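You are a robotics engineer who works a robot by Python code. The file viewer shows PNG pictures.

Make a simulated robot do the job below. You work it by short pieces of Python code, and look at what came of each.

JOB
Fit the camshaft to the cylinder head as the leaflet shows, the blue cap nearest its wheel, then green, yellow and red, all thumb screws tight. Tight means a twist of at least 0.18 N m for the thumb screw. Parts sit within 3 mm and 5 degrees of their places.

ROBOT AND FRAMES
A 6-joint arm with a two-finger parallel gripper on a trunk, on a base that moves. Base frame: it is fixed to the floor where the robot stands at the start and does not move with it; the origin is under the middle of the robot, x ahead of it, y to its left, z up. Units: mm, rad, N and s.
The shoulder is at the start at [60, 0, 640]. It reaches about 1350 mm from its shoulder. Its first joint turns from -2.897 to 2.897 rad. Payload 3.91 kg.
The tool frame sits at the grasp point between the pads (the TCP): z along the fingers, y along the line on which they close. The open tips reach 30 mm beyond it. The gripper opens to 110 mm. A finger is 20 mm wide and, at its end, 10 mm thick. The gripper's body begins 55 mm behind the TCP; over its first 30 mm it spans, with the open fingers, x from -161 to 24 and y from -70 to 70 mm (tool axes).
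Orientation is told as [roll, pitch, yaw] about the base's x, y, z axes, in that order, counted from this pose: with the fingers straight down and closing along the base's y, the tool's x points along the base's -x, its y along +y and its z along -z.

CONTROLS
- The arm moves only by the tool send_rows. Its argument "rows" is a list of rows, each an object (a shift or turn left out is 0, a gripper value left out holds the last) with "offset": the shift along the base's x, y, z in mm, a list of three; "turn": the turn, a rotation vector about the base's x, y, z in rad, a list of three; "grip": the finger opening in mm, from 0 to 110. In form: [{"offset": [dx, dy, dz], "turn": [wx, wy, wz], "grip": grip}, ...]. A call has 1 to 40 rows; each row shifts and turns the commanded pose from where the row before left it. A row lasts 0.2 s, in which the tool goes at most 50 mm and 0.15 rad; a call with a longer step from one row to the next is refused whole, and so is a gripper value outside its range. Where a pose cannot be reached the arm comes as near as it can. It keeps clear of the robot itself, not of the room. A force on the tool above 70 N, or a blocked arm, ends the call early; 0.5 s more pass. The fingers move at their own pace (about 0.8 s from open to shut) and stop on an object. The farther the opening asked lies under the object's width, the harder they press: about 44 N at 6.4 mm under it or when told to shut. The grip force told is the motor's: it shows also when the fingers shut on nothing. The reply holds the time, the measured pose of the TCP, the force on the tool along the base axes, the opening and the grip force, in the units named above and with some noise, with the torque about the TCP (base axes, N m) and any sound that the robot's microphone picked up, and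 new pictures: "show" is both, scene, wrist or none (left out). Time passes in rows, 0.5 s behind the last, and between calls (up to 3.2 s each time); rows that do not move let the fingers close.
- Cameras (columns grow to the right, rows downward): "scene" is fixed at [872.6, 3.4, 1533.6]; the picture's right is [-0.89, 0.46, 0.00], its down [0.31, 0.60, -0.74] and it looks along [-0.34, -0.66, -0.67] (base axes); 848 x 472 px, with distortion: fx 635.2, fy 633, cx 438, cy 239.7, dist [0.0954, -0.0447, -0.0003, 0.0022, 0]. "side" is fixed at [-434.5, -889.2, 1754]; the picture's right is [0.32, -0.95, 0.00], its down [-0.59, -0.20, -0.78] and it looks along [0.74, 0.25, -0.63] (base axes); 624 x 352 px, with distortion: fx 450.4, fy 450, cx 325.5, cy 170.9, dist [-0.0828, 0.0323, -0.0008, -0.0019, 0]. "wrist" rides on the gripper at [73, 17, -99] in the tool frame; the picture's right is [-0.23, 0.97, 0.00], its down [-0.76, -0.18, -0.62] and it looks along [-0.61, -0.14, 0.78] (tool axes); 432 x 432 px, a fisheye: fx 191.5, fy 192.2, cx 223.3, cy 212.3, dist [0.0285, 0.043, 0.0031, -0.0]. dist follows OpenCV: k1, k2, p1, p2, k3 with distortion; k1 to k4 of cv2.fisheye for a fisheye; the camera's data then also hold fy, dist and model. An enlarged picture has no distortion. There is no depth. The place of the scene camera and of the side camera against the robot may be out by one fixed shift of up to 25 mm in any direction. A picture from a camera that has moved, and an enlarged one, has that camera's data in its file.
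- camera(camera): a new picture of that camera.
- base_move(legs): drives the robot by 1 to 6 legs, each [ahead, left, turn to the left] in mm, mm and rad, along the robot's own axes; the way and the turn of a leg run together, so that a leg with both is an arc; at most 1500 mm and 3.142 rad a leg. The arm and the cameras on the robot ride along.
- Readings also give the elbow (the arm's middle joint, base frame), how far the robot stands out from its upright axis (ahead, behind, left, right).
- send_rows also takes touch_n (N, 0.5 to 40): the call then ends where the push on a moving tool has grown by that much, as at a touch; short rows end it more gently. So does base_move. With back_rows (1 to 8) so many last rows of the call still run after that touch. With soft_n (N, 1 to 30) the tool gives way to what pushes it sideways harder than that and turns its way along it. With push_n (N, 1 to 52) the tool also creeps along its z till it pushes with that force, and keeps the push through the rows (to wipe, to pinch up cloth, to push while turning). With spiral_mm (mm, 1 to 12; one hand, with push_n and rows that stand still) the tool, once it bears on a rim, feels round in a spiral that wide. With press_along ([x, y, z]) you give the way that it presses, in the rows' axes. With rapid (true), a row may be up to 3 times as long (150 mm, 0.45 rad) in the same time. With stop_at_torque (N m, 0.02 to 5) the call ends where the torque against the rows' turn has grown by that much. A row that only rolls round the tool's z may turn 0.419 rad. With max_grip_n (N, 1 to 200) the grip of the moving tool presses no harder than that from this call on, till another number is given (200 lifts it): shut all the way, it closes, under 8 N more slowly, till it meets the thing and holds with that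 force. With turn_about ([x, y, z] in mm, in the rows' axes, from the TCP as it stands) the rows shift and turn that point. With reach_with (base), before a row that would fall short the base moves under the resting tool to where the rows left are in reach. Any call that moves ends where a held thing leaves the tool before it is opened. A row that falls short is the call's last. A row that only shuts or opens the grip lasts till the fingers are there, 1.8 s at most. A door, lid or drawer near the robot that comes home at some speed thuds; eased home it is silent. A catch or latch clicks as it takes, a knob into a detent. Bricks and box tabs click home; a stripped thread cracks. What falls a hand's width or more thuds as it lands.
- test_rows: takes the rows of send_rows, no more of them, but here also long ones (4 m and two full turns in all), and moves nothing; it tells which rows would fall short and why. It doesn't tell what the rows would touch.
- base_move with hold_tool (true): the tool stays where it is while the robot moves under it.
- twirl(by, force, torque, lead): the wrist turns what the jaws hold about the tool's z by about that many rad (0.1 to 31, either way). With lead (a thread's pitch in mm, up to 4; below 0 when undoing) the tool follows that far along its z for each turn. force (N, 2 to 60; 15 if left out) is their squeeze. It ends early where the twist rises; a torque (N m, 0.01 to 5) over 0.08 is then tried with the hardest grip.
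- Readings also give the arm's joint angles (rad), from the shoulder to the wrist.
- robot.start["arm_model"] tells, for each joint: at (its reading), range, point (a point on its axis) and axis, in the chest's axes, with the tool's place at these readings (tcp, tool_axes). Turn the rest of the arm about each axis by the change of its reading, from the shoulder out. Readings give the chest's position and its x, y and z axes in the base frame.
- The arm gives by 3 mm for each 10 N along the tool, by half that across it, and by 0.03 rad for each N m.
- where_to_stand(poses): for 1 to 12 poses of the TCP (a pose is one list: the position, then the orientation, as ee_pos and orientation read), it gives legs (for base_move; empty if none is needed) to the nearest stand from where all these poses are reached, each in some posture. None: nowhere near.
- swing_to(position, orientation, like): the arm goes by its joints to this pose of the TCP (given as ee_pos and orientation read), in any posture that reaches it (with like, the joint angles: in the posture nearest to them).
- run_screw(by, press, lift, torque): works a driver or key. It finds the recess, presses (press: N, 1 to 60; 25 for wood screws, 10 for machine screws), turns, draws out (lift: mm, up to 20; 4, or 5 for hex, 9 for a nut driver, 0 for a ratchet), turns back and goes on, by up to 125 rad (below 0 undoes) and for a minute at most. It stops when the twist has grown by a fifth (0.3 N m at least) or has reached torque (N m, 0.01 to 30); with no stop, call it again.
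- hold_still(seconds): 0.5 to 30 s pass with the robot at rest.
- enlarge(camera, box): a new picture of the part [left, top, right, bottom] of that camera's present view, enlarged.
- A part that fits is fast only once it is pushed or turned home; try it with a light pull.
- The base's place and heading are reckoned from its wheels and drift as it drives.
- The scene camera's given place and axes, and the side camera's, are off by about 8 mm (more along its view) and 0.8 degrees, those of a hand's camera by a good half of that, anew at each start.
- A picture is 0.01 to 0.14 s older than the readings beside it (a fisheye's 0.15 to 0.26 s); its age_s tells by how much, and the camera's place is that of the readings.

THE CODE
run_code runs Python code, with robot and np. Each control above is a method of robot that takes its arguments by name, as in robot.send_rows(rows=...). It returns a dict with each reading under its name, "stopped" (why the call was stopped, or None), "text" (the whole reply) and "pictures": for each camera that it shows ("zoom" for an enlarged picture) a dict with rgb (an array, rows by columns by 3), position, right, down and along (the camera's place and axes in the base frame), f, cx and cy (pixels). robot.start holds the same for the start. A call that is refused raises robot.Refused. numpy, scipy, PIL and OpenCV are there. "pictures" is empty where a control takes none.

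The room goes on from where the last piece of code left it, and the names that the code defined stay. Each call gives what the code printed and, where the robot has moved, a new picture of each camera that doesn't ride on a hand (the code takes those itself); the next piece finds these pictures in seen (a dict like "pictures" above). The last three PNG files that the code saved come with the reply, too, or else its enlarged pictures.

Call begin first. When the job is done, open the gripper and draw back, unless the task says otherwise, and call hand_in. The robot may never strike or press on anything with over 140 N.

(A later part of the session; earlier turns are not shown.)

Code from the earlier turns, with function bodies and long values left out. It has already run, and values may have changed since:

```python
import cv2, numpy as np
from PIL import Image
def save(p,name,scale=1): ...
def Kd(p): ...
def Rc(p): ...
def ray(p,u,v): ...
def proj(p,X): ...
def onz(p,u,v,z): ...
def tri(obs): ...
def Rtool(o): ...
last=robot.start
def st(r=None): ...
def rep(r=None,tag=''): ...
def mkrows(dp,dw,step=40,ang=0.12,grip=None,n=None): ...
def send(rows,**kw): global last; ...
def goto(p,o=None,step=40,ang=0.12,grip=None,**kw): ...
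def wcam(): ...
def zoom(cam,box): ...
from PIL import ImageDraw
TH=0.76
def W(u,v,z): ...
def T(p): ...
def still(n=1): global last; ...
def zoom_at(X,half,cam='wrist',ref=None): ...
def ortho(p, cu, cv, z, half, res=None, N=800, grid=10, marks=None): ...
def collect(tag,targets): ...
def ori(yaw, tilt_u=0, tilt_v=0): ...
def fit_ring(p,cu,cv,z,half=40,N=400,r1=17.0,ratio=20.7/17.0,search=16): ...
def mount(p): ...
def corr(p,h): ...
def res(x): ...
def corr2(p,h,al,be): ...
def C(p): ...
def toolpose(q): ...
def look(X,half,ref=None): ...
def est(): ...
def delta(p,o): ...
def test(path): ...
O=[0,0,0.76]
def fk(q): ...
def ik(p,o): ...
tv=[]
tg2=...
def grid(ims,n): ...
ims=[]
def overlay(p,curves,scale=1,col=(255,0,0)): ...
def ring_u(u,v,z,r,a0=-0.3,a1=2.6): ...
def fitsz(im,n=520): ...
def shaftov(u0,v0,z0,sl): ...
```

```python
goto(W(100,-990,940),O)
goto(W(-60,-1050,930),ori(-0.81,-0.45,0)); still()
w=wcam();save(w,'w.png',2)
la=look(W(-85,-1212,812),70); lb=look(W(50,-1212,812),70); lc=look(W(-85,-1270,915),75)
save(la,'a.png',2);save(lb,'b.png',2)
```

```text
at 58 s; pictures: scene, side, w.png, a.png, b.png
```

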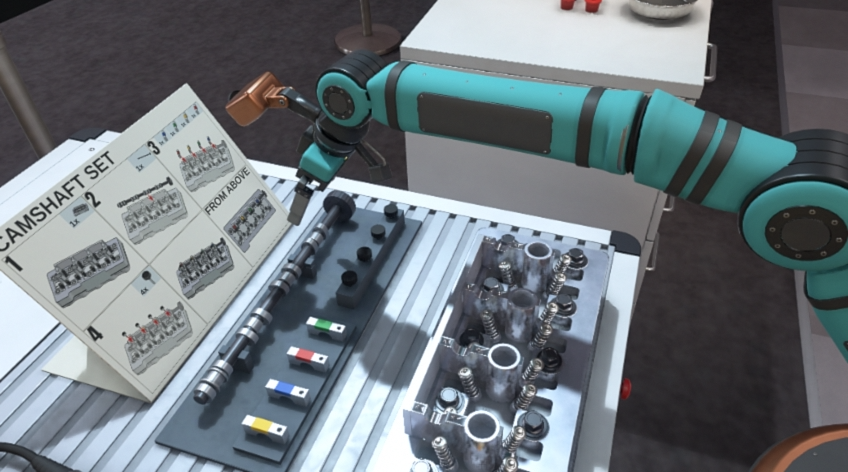

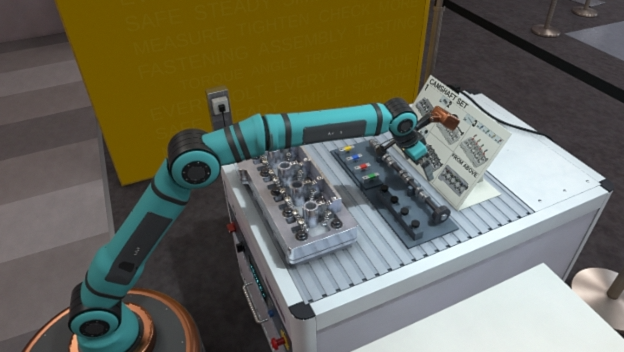

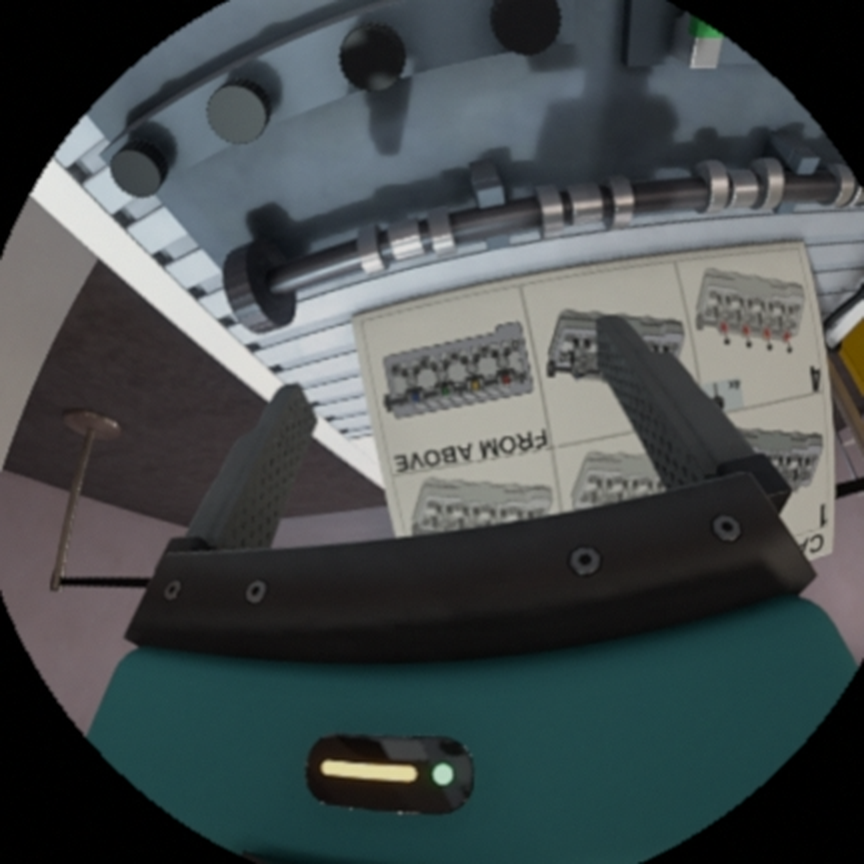

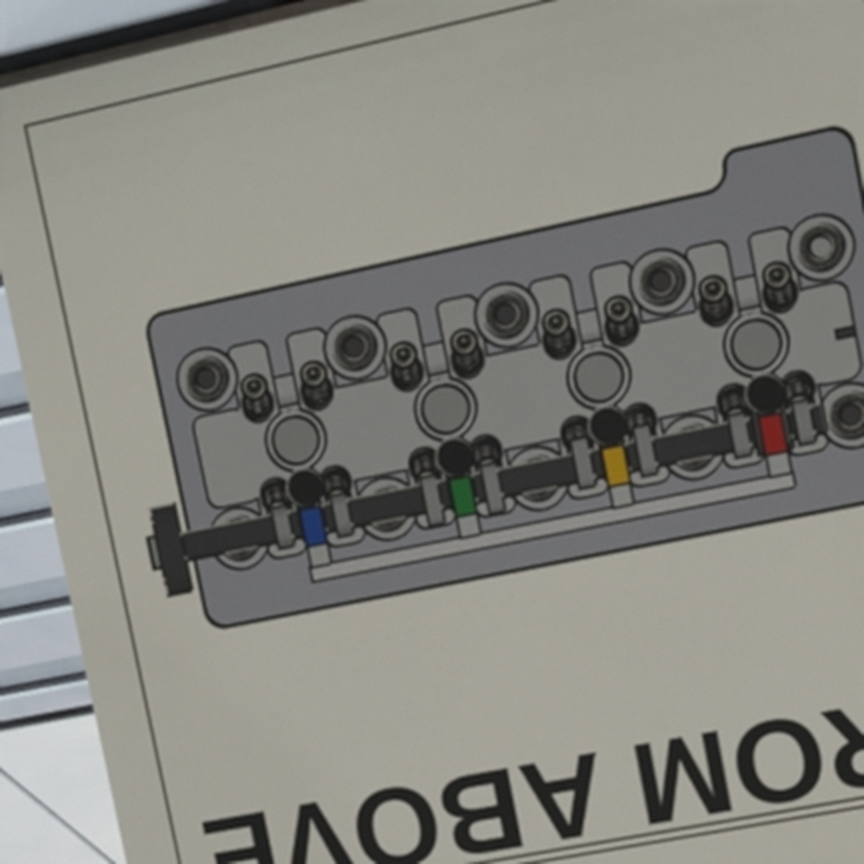

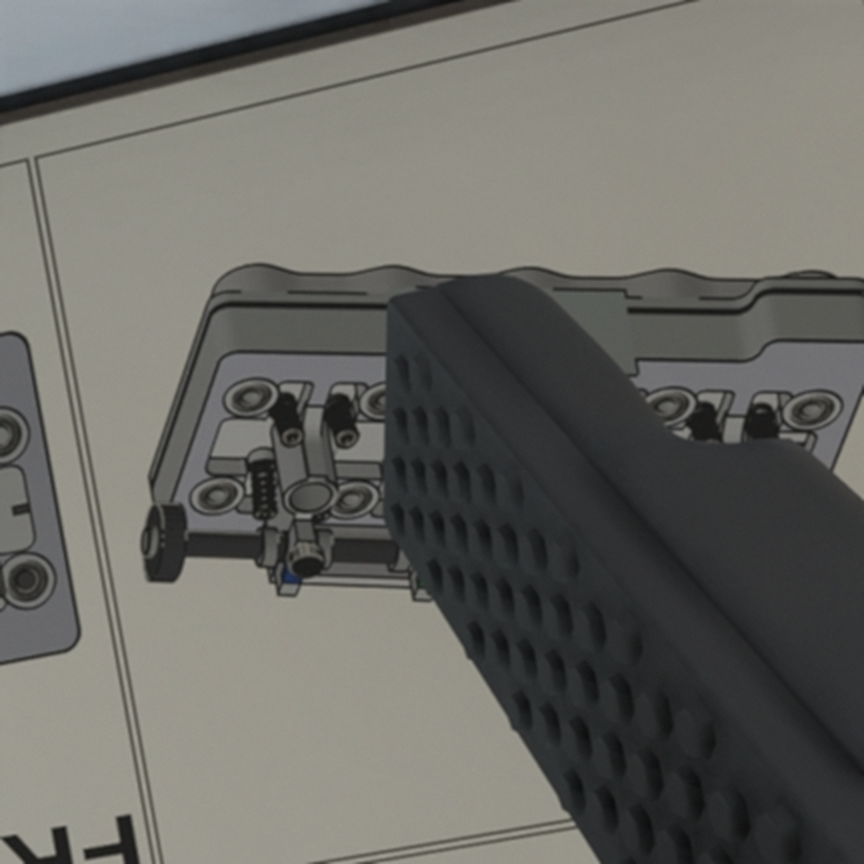

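```python
goto(W(67,-1040,920),O)
goto(W(67,-1082,880),[0,0,0.764]); still()
def toolpts(q,P):
    p,Rt=toolpose(q); return np.atleast_2d(P)@Rt.T+p
def fingers(q,g):
    cs=[]
    for s in(-1,1):
        cs.append(toolpts(q,[[10,s*g/2,-20],[10,s*g/2,30],[-10,s*g/2,30],[-10,s*g/2,-20]]))
        cs.append(toolpts(q,[[10,s*g/2,30],[10,s*(g/2+10),30],[10,s*(g/2+10),10]]))
    return cs
pe,oe=est();Rt=Rtool(oe)
ims=[]
for s in(-1,1):
    z=look(pe+Rt@[0,s*55,15],30); ims.append(fitsz(overlay(z,fingers(z,110),1.5),648))
send([{'grip':36}]+[{}]*4);rep()
z=look(pe+Rt@[0,0,15],40); ims.append(fitsz(overlay(z,fingers(z,last['grip_width']),1.5),648))
save(grid(ims,3),'a.png')
```

```text
p [ 792.2 -737.3  881.1] o [0.008, -0.002, 0.764] F [-1.4, 0.5, -0.3] M [-0.02, 0.0, 0.0] g 35.3 0.1 stop None t 65.6
at 66 s; pictures: scene, side, a.png
```

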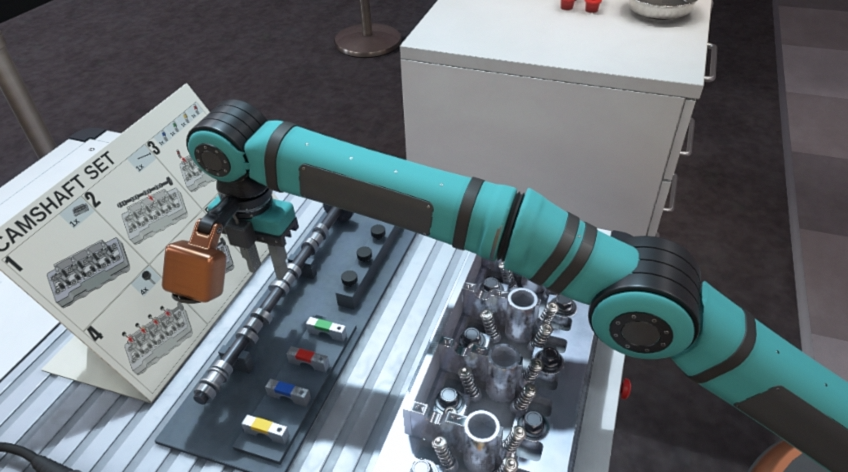

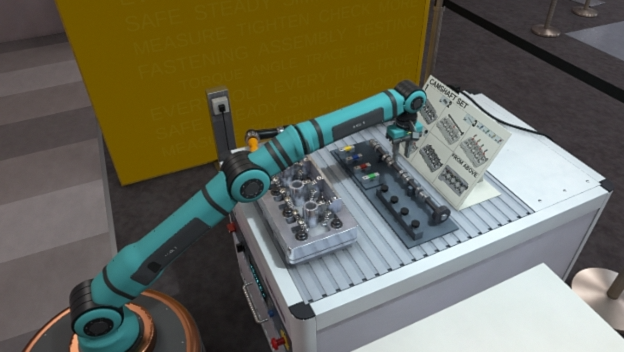

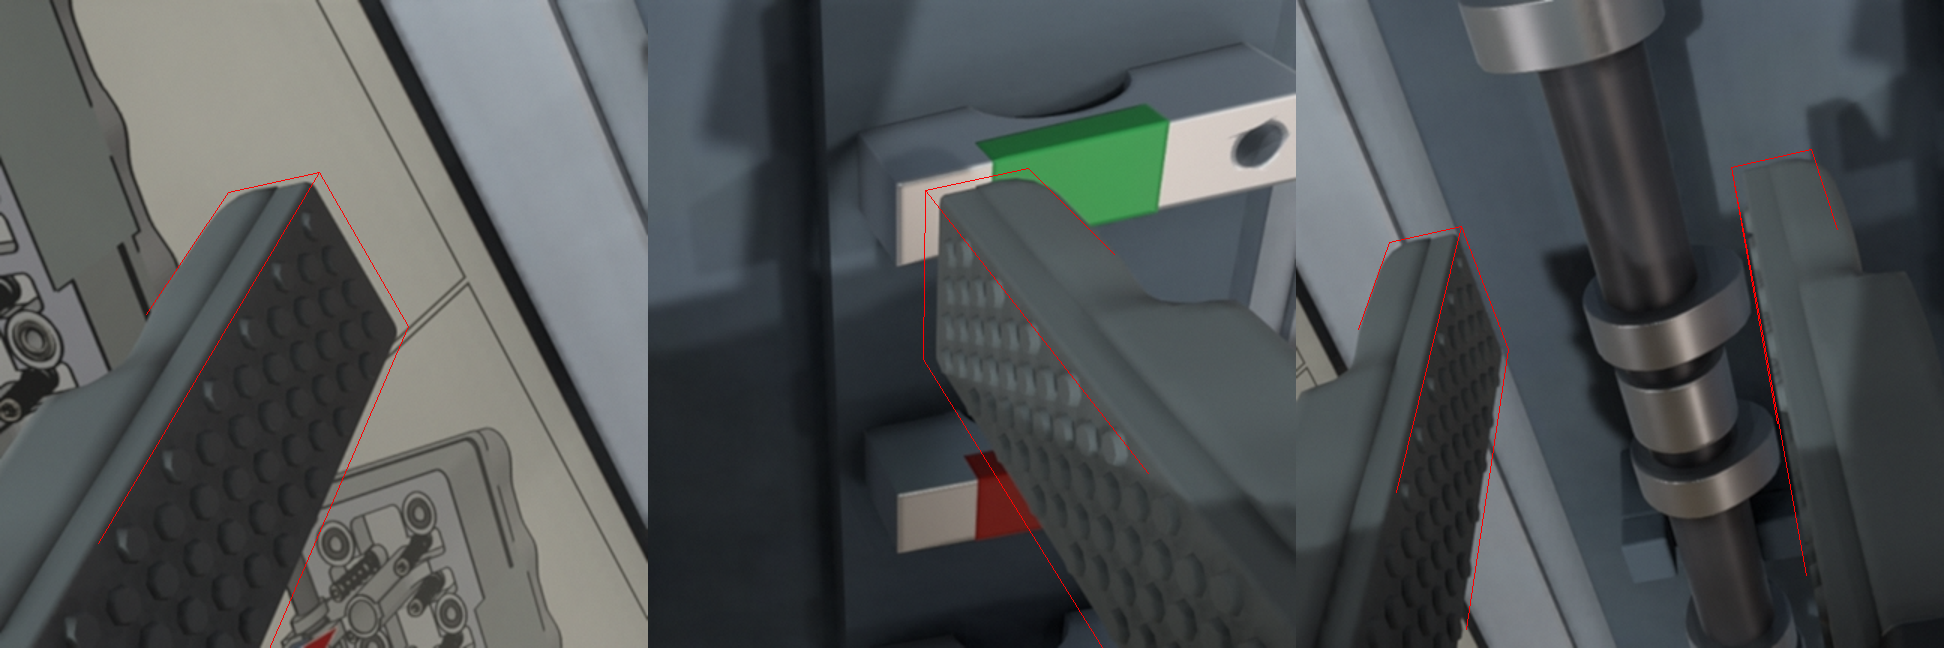

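```python
z1=look(W(28,-1082,796),42); z2=look(W(-40,-1082,796),42)
save(grid([ortho(z2,-40,-1082,795.5,40,N=700,grid=5),ortho(z1,28,-1082,795.5,40,N=700,grid=5)],2),'a.png')
print(T(z1['position']),T(est()[0]),est()[1])
```

```text
[   -3.919 -1063.063   971.007] [   65.812 -1080.206   880.702] [ 0.008 -0.002  0.764]
at 66 s; pictures: a.png
```

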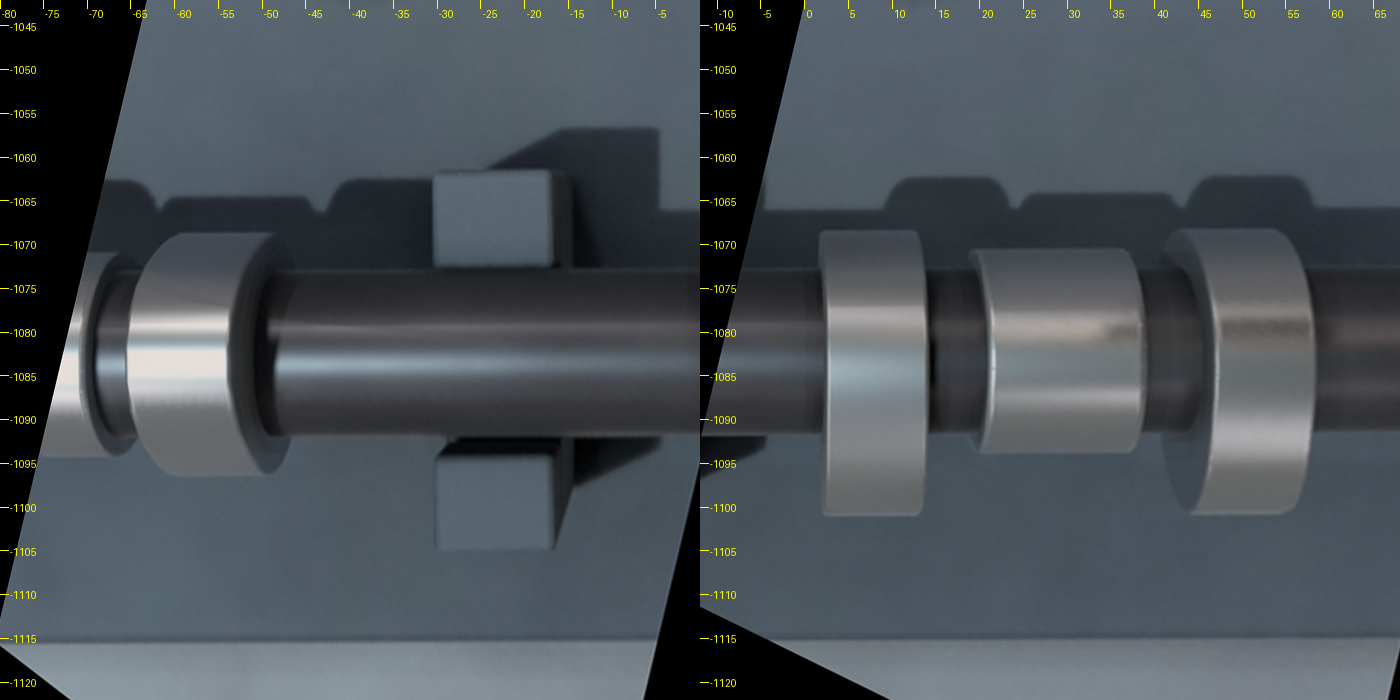

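```python
def show(tag=''):
    p,o=est(); print(tag,'T',T(p),'o',o,'F',T(last['wrist_force']),'M',T(last['moment']),'g',last['grip_width'],last['grasp_force'],'stop',last['stopped'],'t',last['clock'])
    return T(p),o
def rel(du=0,dv=0,dz=0,w=(0,0,0),step=20,n=None,pad=0,grip=None,**kw):
    rows=mkrows(W(du,dv,dz),W(*w),step,0.1,grip,n)+[{}]*pad
    r=send(rows,**kw)
    return r
goto(W(66,-1082,840),[0,0,0.764],step=20);show()
goto(W(66,-1082,810),[0,0,0.764],step=6,touch_n=8);show()
save(wcam(),'w.png',2)
```

```text
T [   67.003 -1080.769   840.283] o [-0.009  0.003  0.764] F [ 0.359 -0.203  0.3  ] M [-0.021  0.007  0.01 ] g 35.3 0.1 stop None t 66.7
 T [   65.723 -1083.041   809.71 ] o [ 0.002 -0.002  0.765] F [ 0.718 -0.406  0.2  ] M [0.014 0.014 0.04 ] g 35.3 0.0 stop None t 69.0
at 69 s; pictures: scene, side, w.png
```

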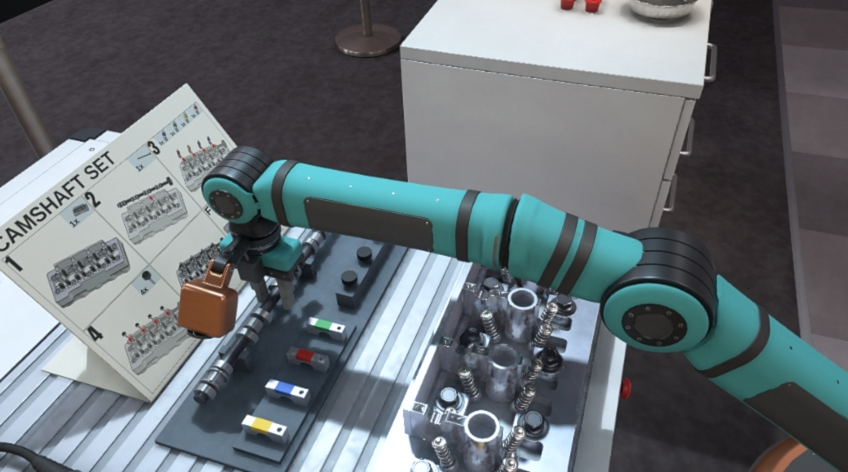

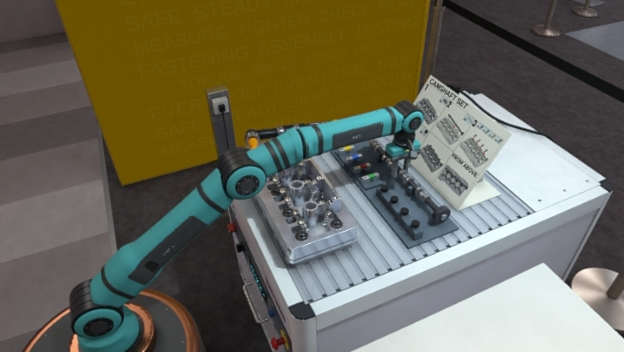

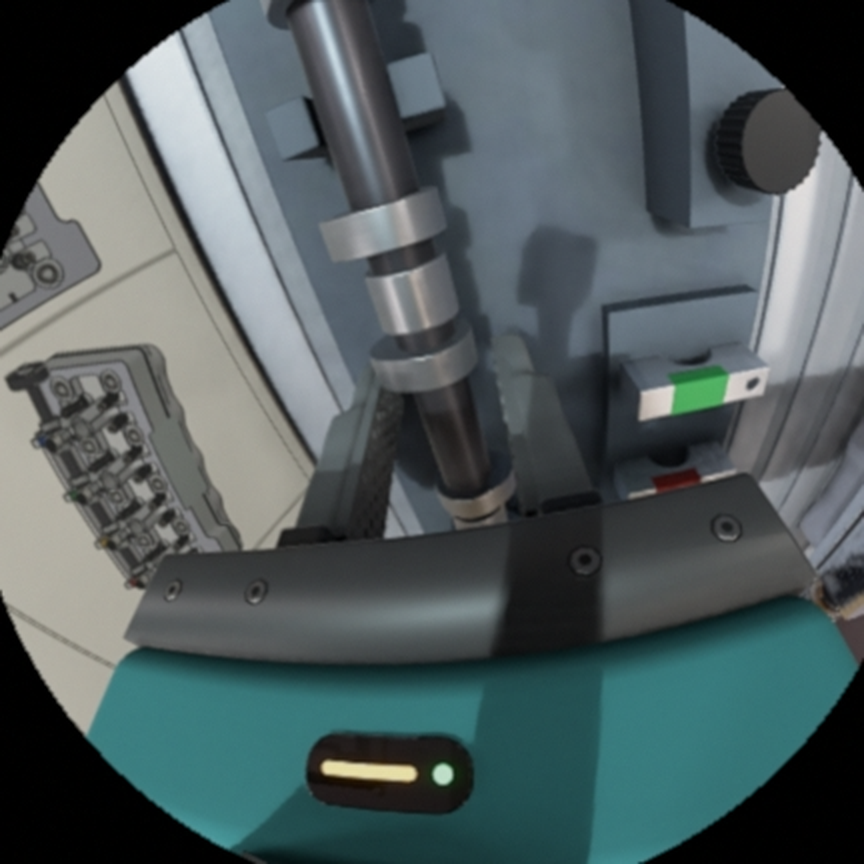

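```python
rel(0,0.6,0)
send([{'grip':0}]); still(2); show('closed')
zg0=look(W(28,-1082,796),30)
for i in range(4):
    rel(0,0,2.5); still(2); show('lift')
zg1=look(W(28,-1082,800),30)
save(grid([zg0['rgb'],zg1['rgb']],2),'a.png',1.5)
```

```text
closed T [   65.661 -1082.77    809.503] o [ 0.003 -0.002  0.765] F [-0.022 -1.91  -0.1  ] M [-0.029  0.028  0.06 ] g 18.5 44.3 stop None t 70.8
lift T [   65.803 -1084.286   809.477] o [0.008 0.001 0.763] F [-2.519  1.704 -5.9  ] M [ 0.01   0.156 -0.09 ] g 18.5 44.4 stop None t 72.3
lift T [   65.468 -1083.149   810.076] o [ 0.005 -0.008  0.764] F [  1.171   1.232 -12.3  ] M [ 0.02  -0.212 -0.03 ] g 18.5 43.8 stop None t 73.8
lift T [   66.56  -1083.031   813.201] o [ 0.006 -0.004  0.765] F [ -1.265  -0.315 -12.4  ] M [-0.017 -0.163  0.06 ] g 18.5 44.1 stop None t 75.5
lift T [   65.414 -1084.024   814.607] o [ 0.007 -0.005  0.761] F [ -0.794   0.616 -15.4  ] M [ 0.033 -0.183 -0.06 ] g 18.5 44.0 stop None t 77.0
at 77 s; pictures: scene, side, a.png
```

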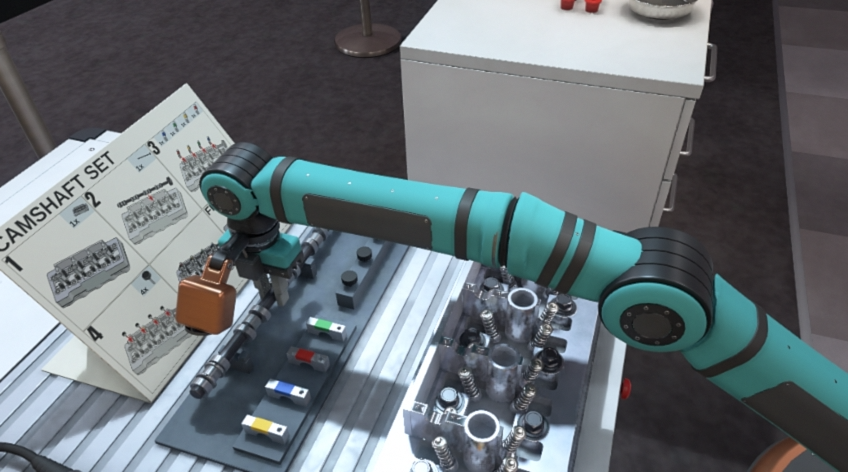

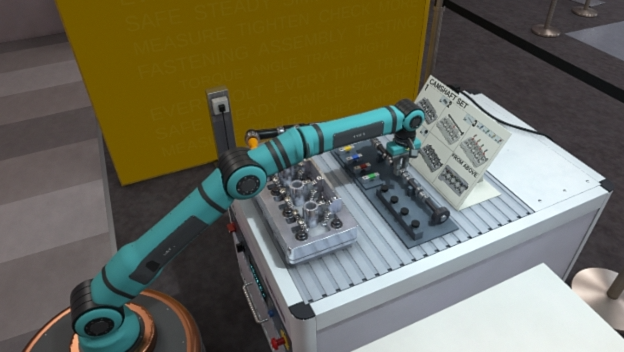

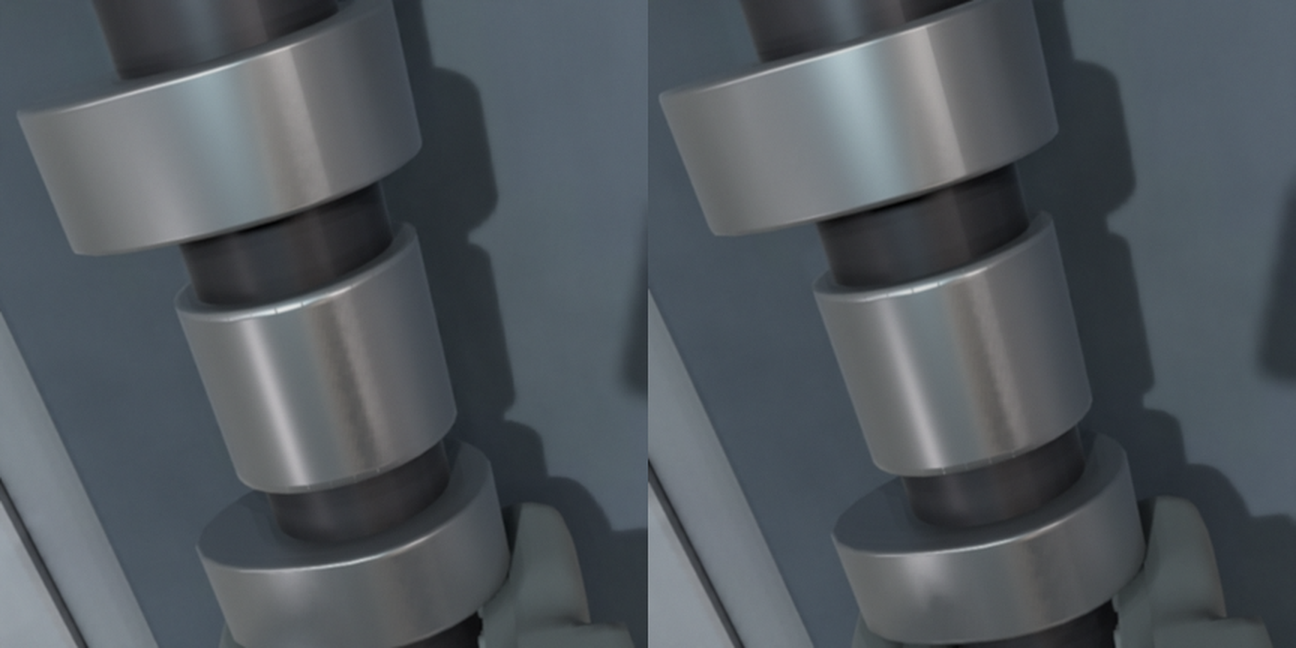

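```python
still(8);show('here')
rel(0,0,2.5); still(8); show('up')
save(robot.enlarge(camera='side',box=[400,170,470,240])['pictures']['zoom'],'a.png')
for i in range(5):
    rel(0,0,-2.5); still(6); show('down')
```

```text
here T [   65.428 -1084.059   814.585] o [ 0.008 -0.005  0.761] F [ -0.58    0.551 -14.8  ] M [ 0.018 -0.169 -0.03 ] g 18.5 44.5 stop None t 81.0
up T [   66.843 -1084.823   817.535] o [ 0.006 -0.006  0.764] F [  0.294  -0.417 -13.8  ] M [-0.003 -0.177 -0.04 ] g 18.5 44.0 stop None t 85.6
down T [   66.204 -1084.373   815.589] o [0.006 0.001 0.764] F [ -0.051  -0.779 -13.8  ] M [-0.003  0.099 -0.06 ] g 18.5 43.7 stop None t 89.1
down T [   65.339 -1083.147   813.491] o [0.008 0.004 0.765] F [  1.251   0.881 -12.3  ] M [ 0.018  0.135 -0.02 ] g 18.5 44.1 stop None t 92.6
down T [   65.105 -1082.859   813.331] o [0.005 0.007 0.766] F [-0.765 -0.515 -6.8  ] M [-0.021  0.254  0.05 ] g 18.5 43.9 stop None t 96.0
down T [   65.354 -1084.012   809.313] o [0.008 0.007 0.762] F [-0.094  0.917 -6.8  ] M [-0.013  0.219 -0.06 ] g 18.5 44.2 stop None t 99.6
down T [   66.002 -1083.322   809.054] o [0.007 0.002 0.763] F [ 0.628  3.128 -1.1  ] M [ 0.079  0.228 -0.02 ] g 18.5 43.6 stop None t 103.3
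at 103 s; pictures: scene, side, a.png
```

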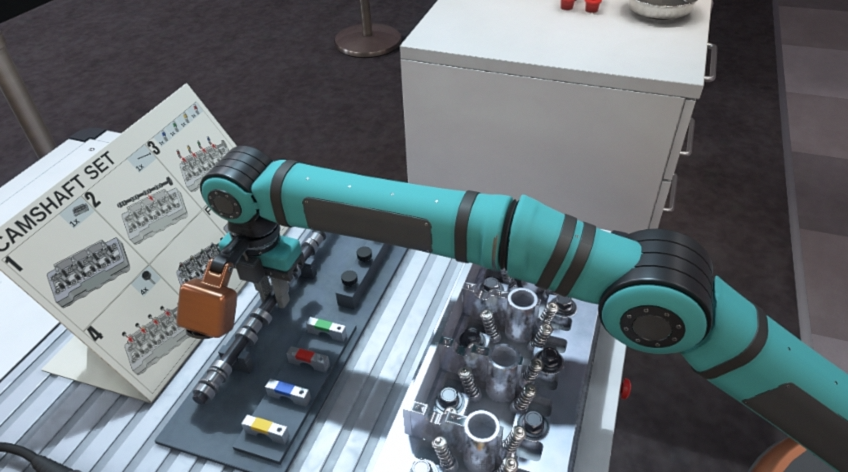

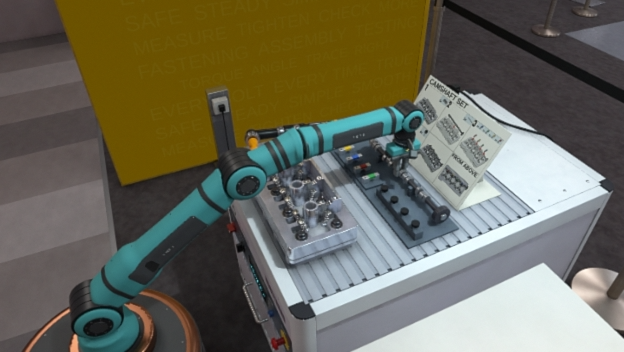

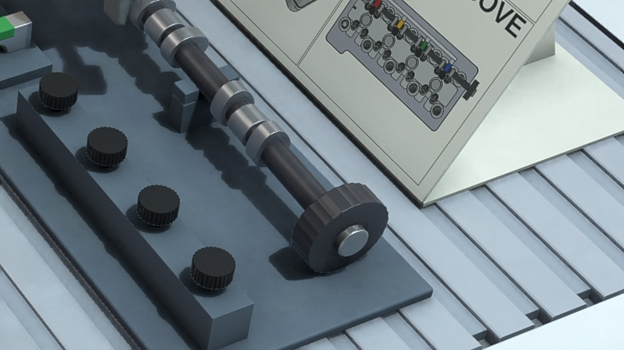

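```python
rel(0,0.8,0)
send([{'grip':36}]); show('open')
rel(0,0,60,step=15); 
goto(W(-102,-1098,880),[0,0,0.764]); still(); show()
ref_wheel=look(W(-172,-1082,805),42); ref_j0=look(W(-75,-1082,796),40)
save(grid([ortho(ref_wheel,-172,-1082,826,30,N=700,grid=5),fitsz(cv2.resize(ref_j0['rgb'],None,fx=2,fy=2),700)],2),'a.png')
print(T(ref_wheel['position']))
```

```text
open T [   66.251 -1083.852   809.128] o [0.008 0.001 0.763] F [ 0.007 -0.283 -0.1  ] M [-0.014  0.014  0.03 ] g 35.7 0.0 stop None t 104.5
 T [  -58.085 -1091.251   878.71 ] o [ 0.005 -0.004  0.765] F [0.562 0.156 0.2  ] M [-0.007 -0.007  0.03 ] g 35.7 0.0 stop None t 107.7
[ -128.018 -1073.868   968.809]
at 108 s; pictures: scene, side, a.png
```

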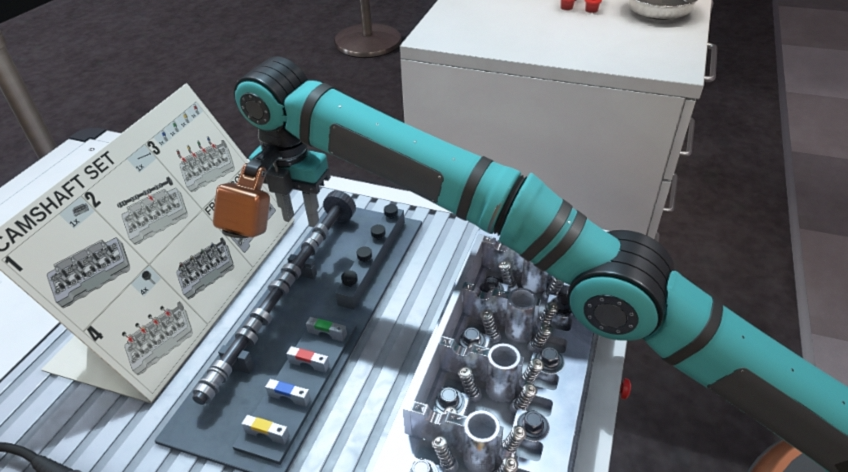

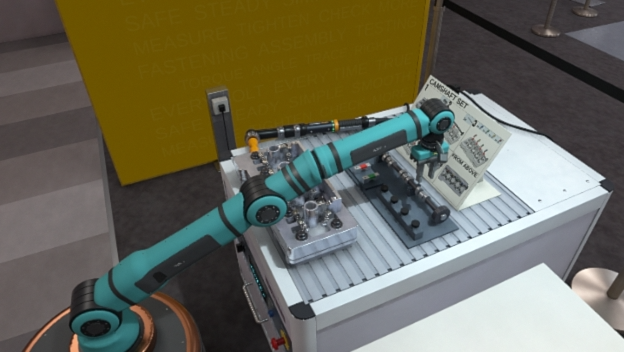

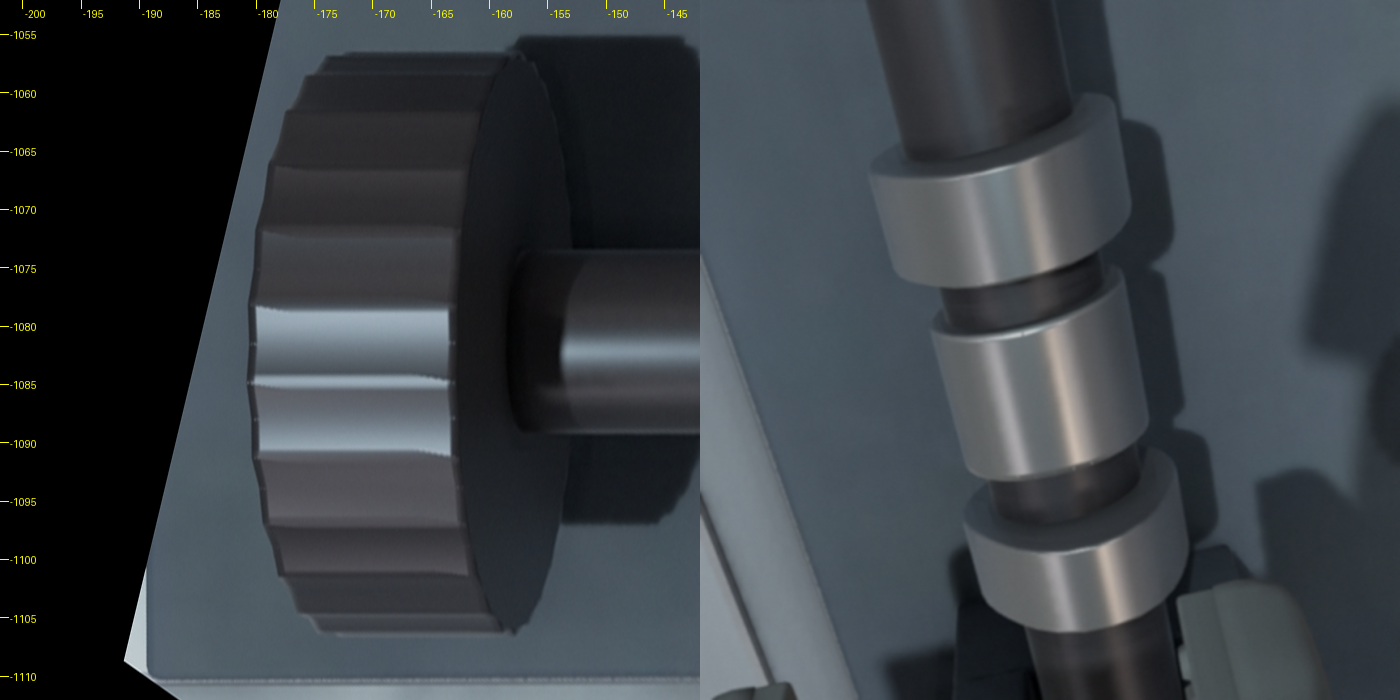

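```python
goto(W(78,-1070,860),[0,0,0.764]); show()
goto(W(78,-1082,840),[0,0,0.764],step=20);show()
goto(W(78,-1082,809),[0,0,0.764],step=6,touch_n=8);show()
AX=0.764-TH
def turn_about(piv,ang,axis,n=None,**kw):
    pe,_=est(); n=n or int(np.ceil(abs(ang)/0.07))
    ax=np.array(axis,float)/np.linalg.norm(axis)
    rows=[{'turn':list(map(float,ax*ang/n))} for _ in range(n)]
    return send(rows,turn_about=list(map(float,piv-pe)),**kw)
axS=W(np.cos(AX),np.sin(AX),0)
pivS=W(78,-1081.9,795)
send([{'grip':0}]); show('closed')
for i in range(3):
    turn_about(pivS,-np.radians(10),axS); show('turn')
save(wcam(),'w.png',2)
```

```text
T [   77.041 -1071.951   858.044] o [-0.005  0.004  0.762] F [-0.693 -0.583 -0.9  ] M [ 0.021 -0.007  0.01 ] g 35.7 0.1 stop None t 109.2
 T [   79.592 -1079.826   841.445] o [-0.007  0.001  0.764] F [ 0.424  0.011 -0.1  ] M [-0.021 -0.022  0.02 ] g 35.7 0.1 stop None t 110.2
 T [   78.059 -1082.048   807.706] o [ 0.001 -0.007  0.765] F [-0.456  1.262 -0.3  ] M [ 0.021 -0.007  0.01 ] g 35.7 0.0 stop None t 112.1
closed T [   78.304 -1082.149   808.719] o [ 0.    -0.008  0.765] F [ 2.421 -0.646  0.5  ] M [ 0.01  -0.134  0.   ] g 18.5 43.6 stop None t 112.6
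turn T [   77.758 -1081.088   807.735] o [-0.166 -0.006  0.767] F [-0.5    2.958  3.5  ] M [ 0.062 -0.196  0.   ] g 18.3 43.8 stop None t 113.7
turn T [   78.176 -1078.226   807.785] o [-0.348 -0.005  0.766] F [-1.798  1.157  1.1  ] M [ 0.018 -0.169 -0.08 ] g 18.3 44.6 stop None t 114.9
turn T [   78.162 -1076.458   806.726] o [-0.523 -0.005  0.764] F [-0.544 -0.863  0.4  ] M [ 0.025 -0.148 -0.27 ] g 18.3 44.1 stop None t 116.0
at 116 s; pictures: scene, side, w.png
```

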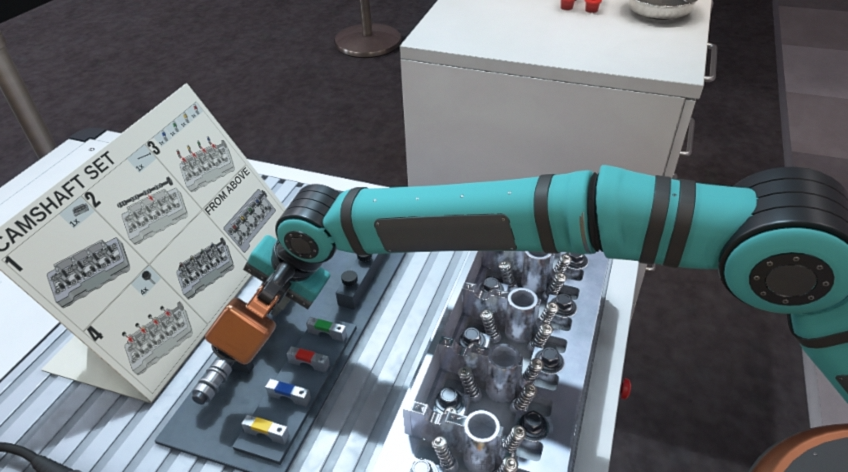

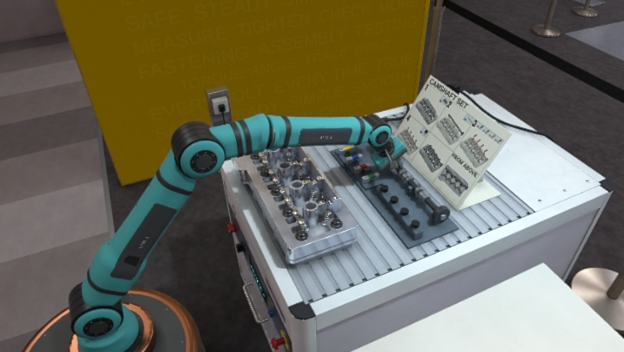

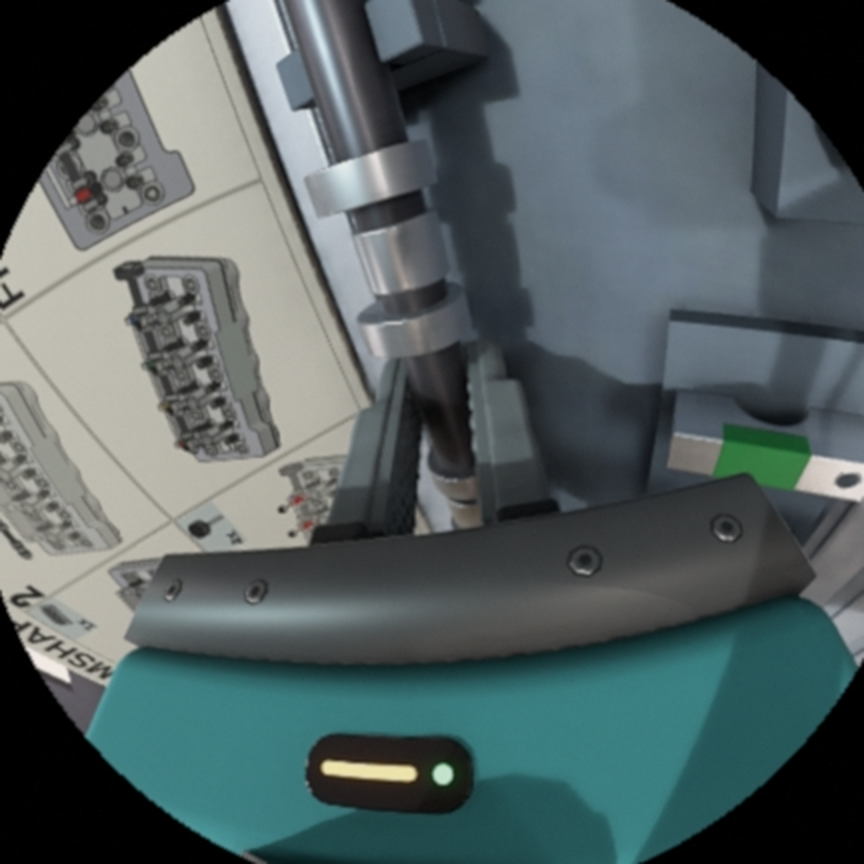

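```python
for s in range(2):
    send([{'grip':30}])
    turn_about(pivS,np.radians(30),axS); 
    goto(W(78,-1082,809),[0,0,0.764]);show('back')
    send([{'grip':0}]); show('closed')
    for i in range(3):
        turn_about(pivS,-np.radians(10),axS); show('turn')
send([{'grip':40}])
turn_about(pivS,np.radians(30),axS); show()
rel(0,0,50,step=15)
goto(W(66,-1082,865),[0,0,0.764]); still(); show()
z1=look(W(28,-1082,796),42); z2=look(W(-25,-1082,796),42)
save(grid([ortho(z2,-25,-1082,795,40,N=700,grid=5),ortho(z1,28,-1082,795,40,N=700,grid=5)],2),'a.png')
print(T(z1['position']))
```

```text
back T [   79.256 -1082.625   809.23 ] o [0.002 0.002 0.76 ] F [-0.355  0.062 -0.1  ] M [-0.015  0.042  0.01 ] g 29.5 0.0 stop None t 119.6
closed T [   78.569 -1083.622   808.438] o [0.003 0.002 0.76 ] F [ 0.359 -0.203 -1.5  ] M [-0.02  -0.036  0.05 ] g 18.6 43.6 stop None t 120.6
turn T [   78.506 -1081.271   807.88 ] o [-0.166 -0.003  0.765] F [1.367 1.874 0.1  ] M [ 0.055 -0.204  0.24 ] g 18.6 44.5 stop None t 121.7
turn T [   78.964 -1077.678   806.925] o [-0.35  -0.     0.764] F [ 1.439 -0.954  1.   ] M [ 0.003  0.149 -0.05 ] g 18.6 44.6 stop None t 122.9
turn T [   78.471 -1076.687   806.091] o [-0.523 -0.003  0.767] F [-0.07  -2.831  0.4  ] M [-0.001  0.057  0.01 ] g 18.6 43.5 stop None t 124.1
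back T [   77.944 -1082.457   807.657] o [ 0.002 -0.006  0.764] F [-0.395 -1.142 -0.6  ] M [0.021 0.008 0.02 ] g 29.5 0.1 stop None t 127.9
closed T [   76.733 -1082.357   807.641] o [ 0.003 -0.004  0.765] F [ 0.808 -1.182  0.2  ] M [ 0.001 -0.057 -0.02 ] g 18.6 44.0 stop None t 128.5
turn T [   76.888 -1079.839   807.609] o [-0.17  -0.006  0.765] F [-0.731  3.73   2.9  ] M [ 0.107 -0.047  0.2  ] g 18.5 43.9 stop None t 129.7
turn T [   76.835 -1078.136   807.906] o [-0.342 -0.005  0.765] F [ 1.156 -0.961  1.8  ] M [ 0.029 -0.013  0.08 ] g 18.5 43.6 stop None t 130.8
turn T [   77.503 -1076.293   806.525] o [-0.516 -0.005  0.765] F [-0.297  0.558  0.2  ] M [ 0.03  -0.084 -0.23 ] g 18.5 44.0 stop None t 131.8
 T [   76.688 -1081.645   808.052] o [ 0.001 -0.001  0.766] F [-0.228  0.631  0.5  ] M [ 0.015 -0.042 -0.01 ] g 39.5 0.1 stop None t 134.6
 T [   65.795 -1082.349   865.081] o [ 0.003 -0.001  0.766] F [ 0.014 -0.566 -1.2  ] M [-0.014  0.014 -0.01 ] g 39.5 0.0 stop None t 137.1
[   -3.843 -1064.907   955.396]
at 137 s; pictures: scene, side, a.png
```

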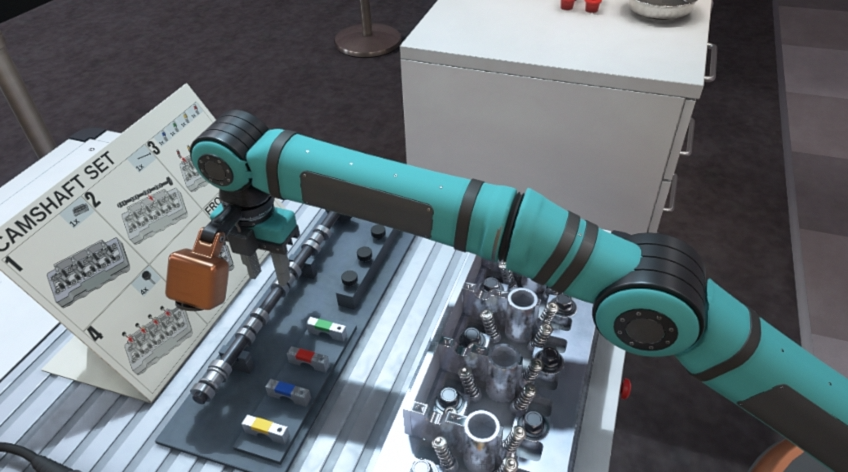

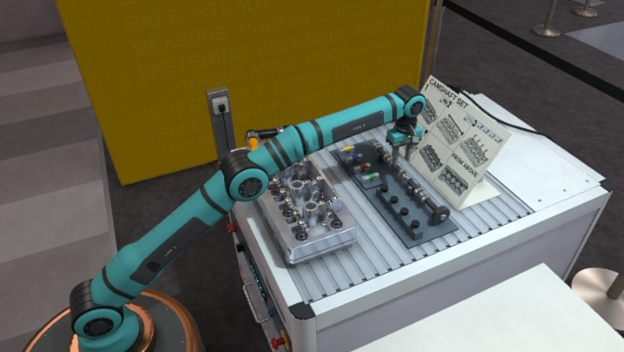

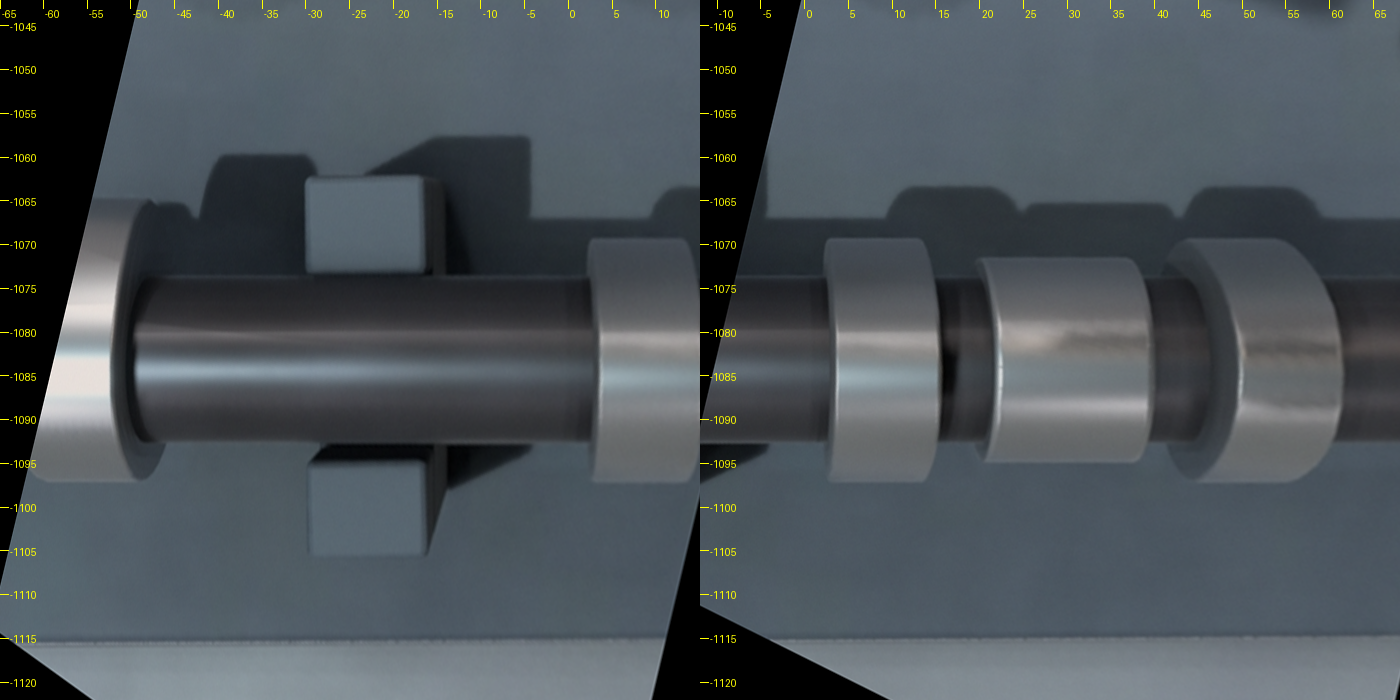

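```python
send([{'grip':44}])
goto(W(6,-1082.6,845),[0,0,0.764],step=20);show()
goto(W(6,-1082.6,809),[0,0,0.764],step=6,touch_n=8);show()
goto(W(6,-1082.6,809),[0,0,0.764]);show()
send([{'grip':0}]); still(2); show('closed')
zg0=look(W(-10,-1082,796),40)
for i in range(4):
    rel(0,0,2.5); still(4); show('lift')
zg1=look(W(-10,-1082,800),40)
save(grid([zg0['rgb'],zg1['rgb']],2),'a.png',1.5)
save(robot.enlarge(camera='side',box=[400,170,470,240])['pictures']['zoom'],'b.png')
```

```text
T [    5.193 -1081.943   845.063] o [-0.004 -0.004  0.757] F [ 0.58  -0.551  0.   ] M [-0.035 -0.008 -0.01 ] g 43.6 0.2 stop None t 139.1
 T [    4.825 -1083.025   807.845] o [-0.002  0.001  0.762] F [0.421 0.152 0.   ] M [-0.021 -0.008  0.02 ] g 43.6 0.1 stop None t 141.1
 T [    7.22  -1082.327   808.9  ] o [-0.002  0.001  0.762] F [-0.072  0.069 -0.1  ] M [-0.014 -0.014  0.02 ] g 43.6 0.1 stop None t 142.0
closed T [    7.075 -1083.126   809.222] o [-0.001  0.002  0.767] F [ 1.46  -1.802  0.8  ] M [-0.048 -0.079  0.08 ] g 27.3 44.0 stop None t 143.5
lift T [    6.76  -1082.839   809.289] o [0.002 0.002 0.767] F [ 1.9    0.402 -6.5  ] M [-0.01   0.106 -0.1  ] g 27.3 44.4 stop None t 146.0
lift T [    7.328 -1081.906   808.938] o [0.003 0.003 0.767] F [ -0.464  -1.214 -16.8  ] M [-0.009  0.092 -0.01 ] g 27.3 43.8 stop None t 148.4
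lift T [    7.799 -1081.709   811.921] o [0.003 0.004 0.768] F [  0.192   0.783 -16.2  ] M [0.026 0.1   0.   ] g 27.0 44.2 stop None t 151.1
lift T [    6.996 -1082.489   814.109] o [0.003 0.004 0.767] F [ -0.566  -0.014 -16.8  ] M [-0.022  0.035 -0.03 ] g 27.3 44.5 stop None t 153.7
at 154 s; pictures: scene, side, a.png, b.png
```

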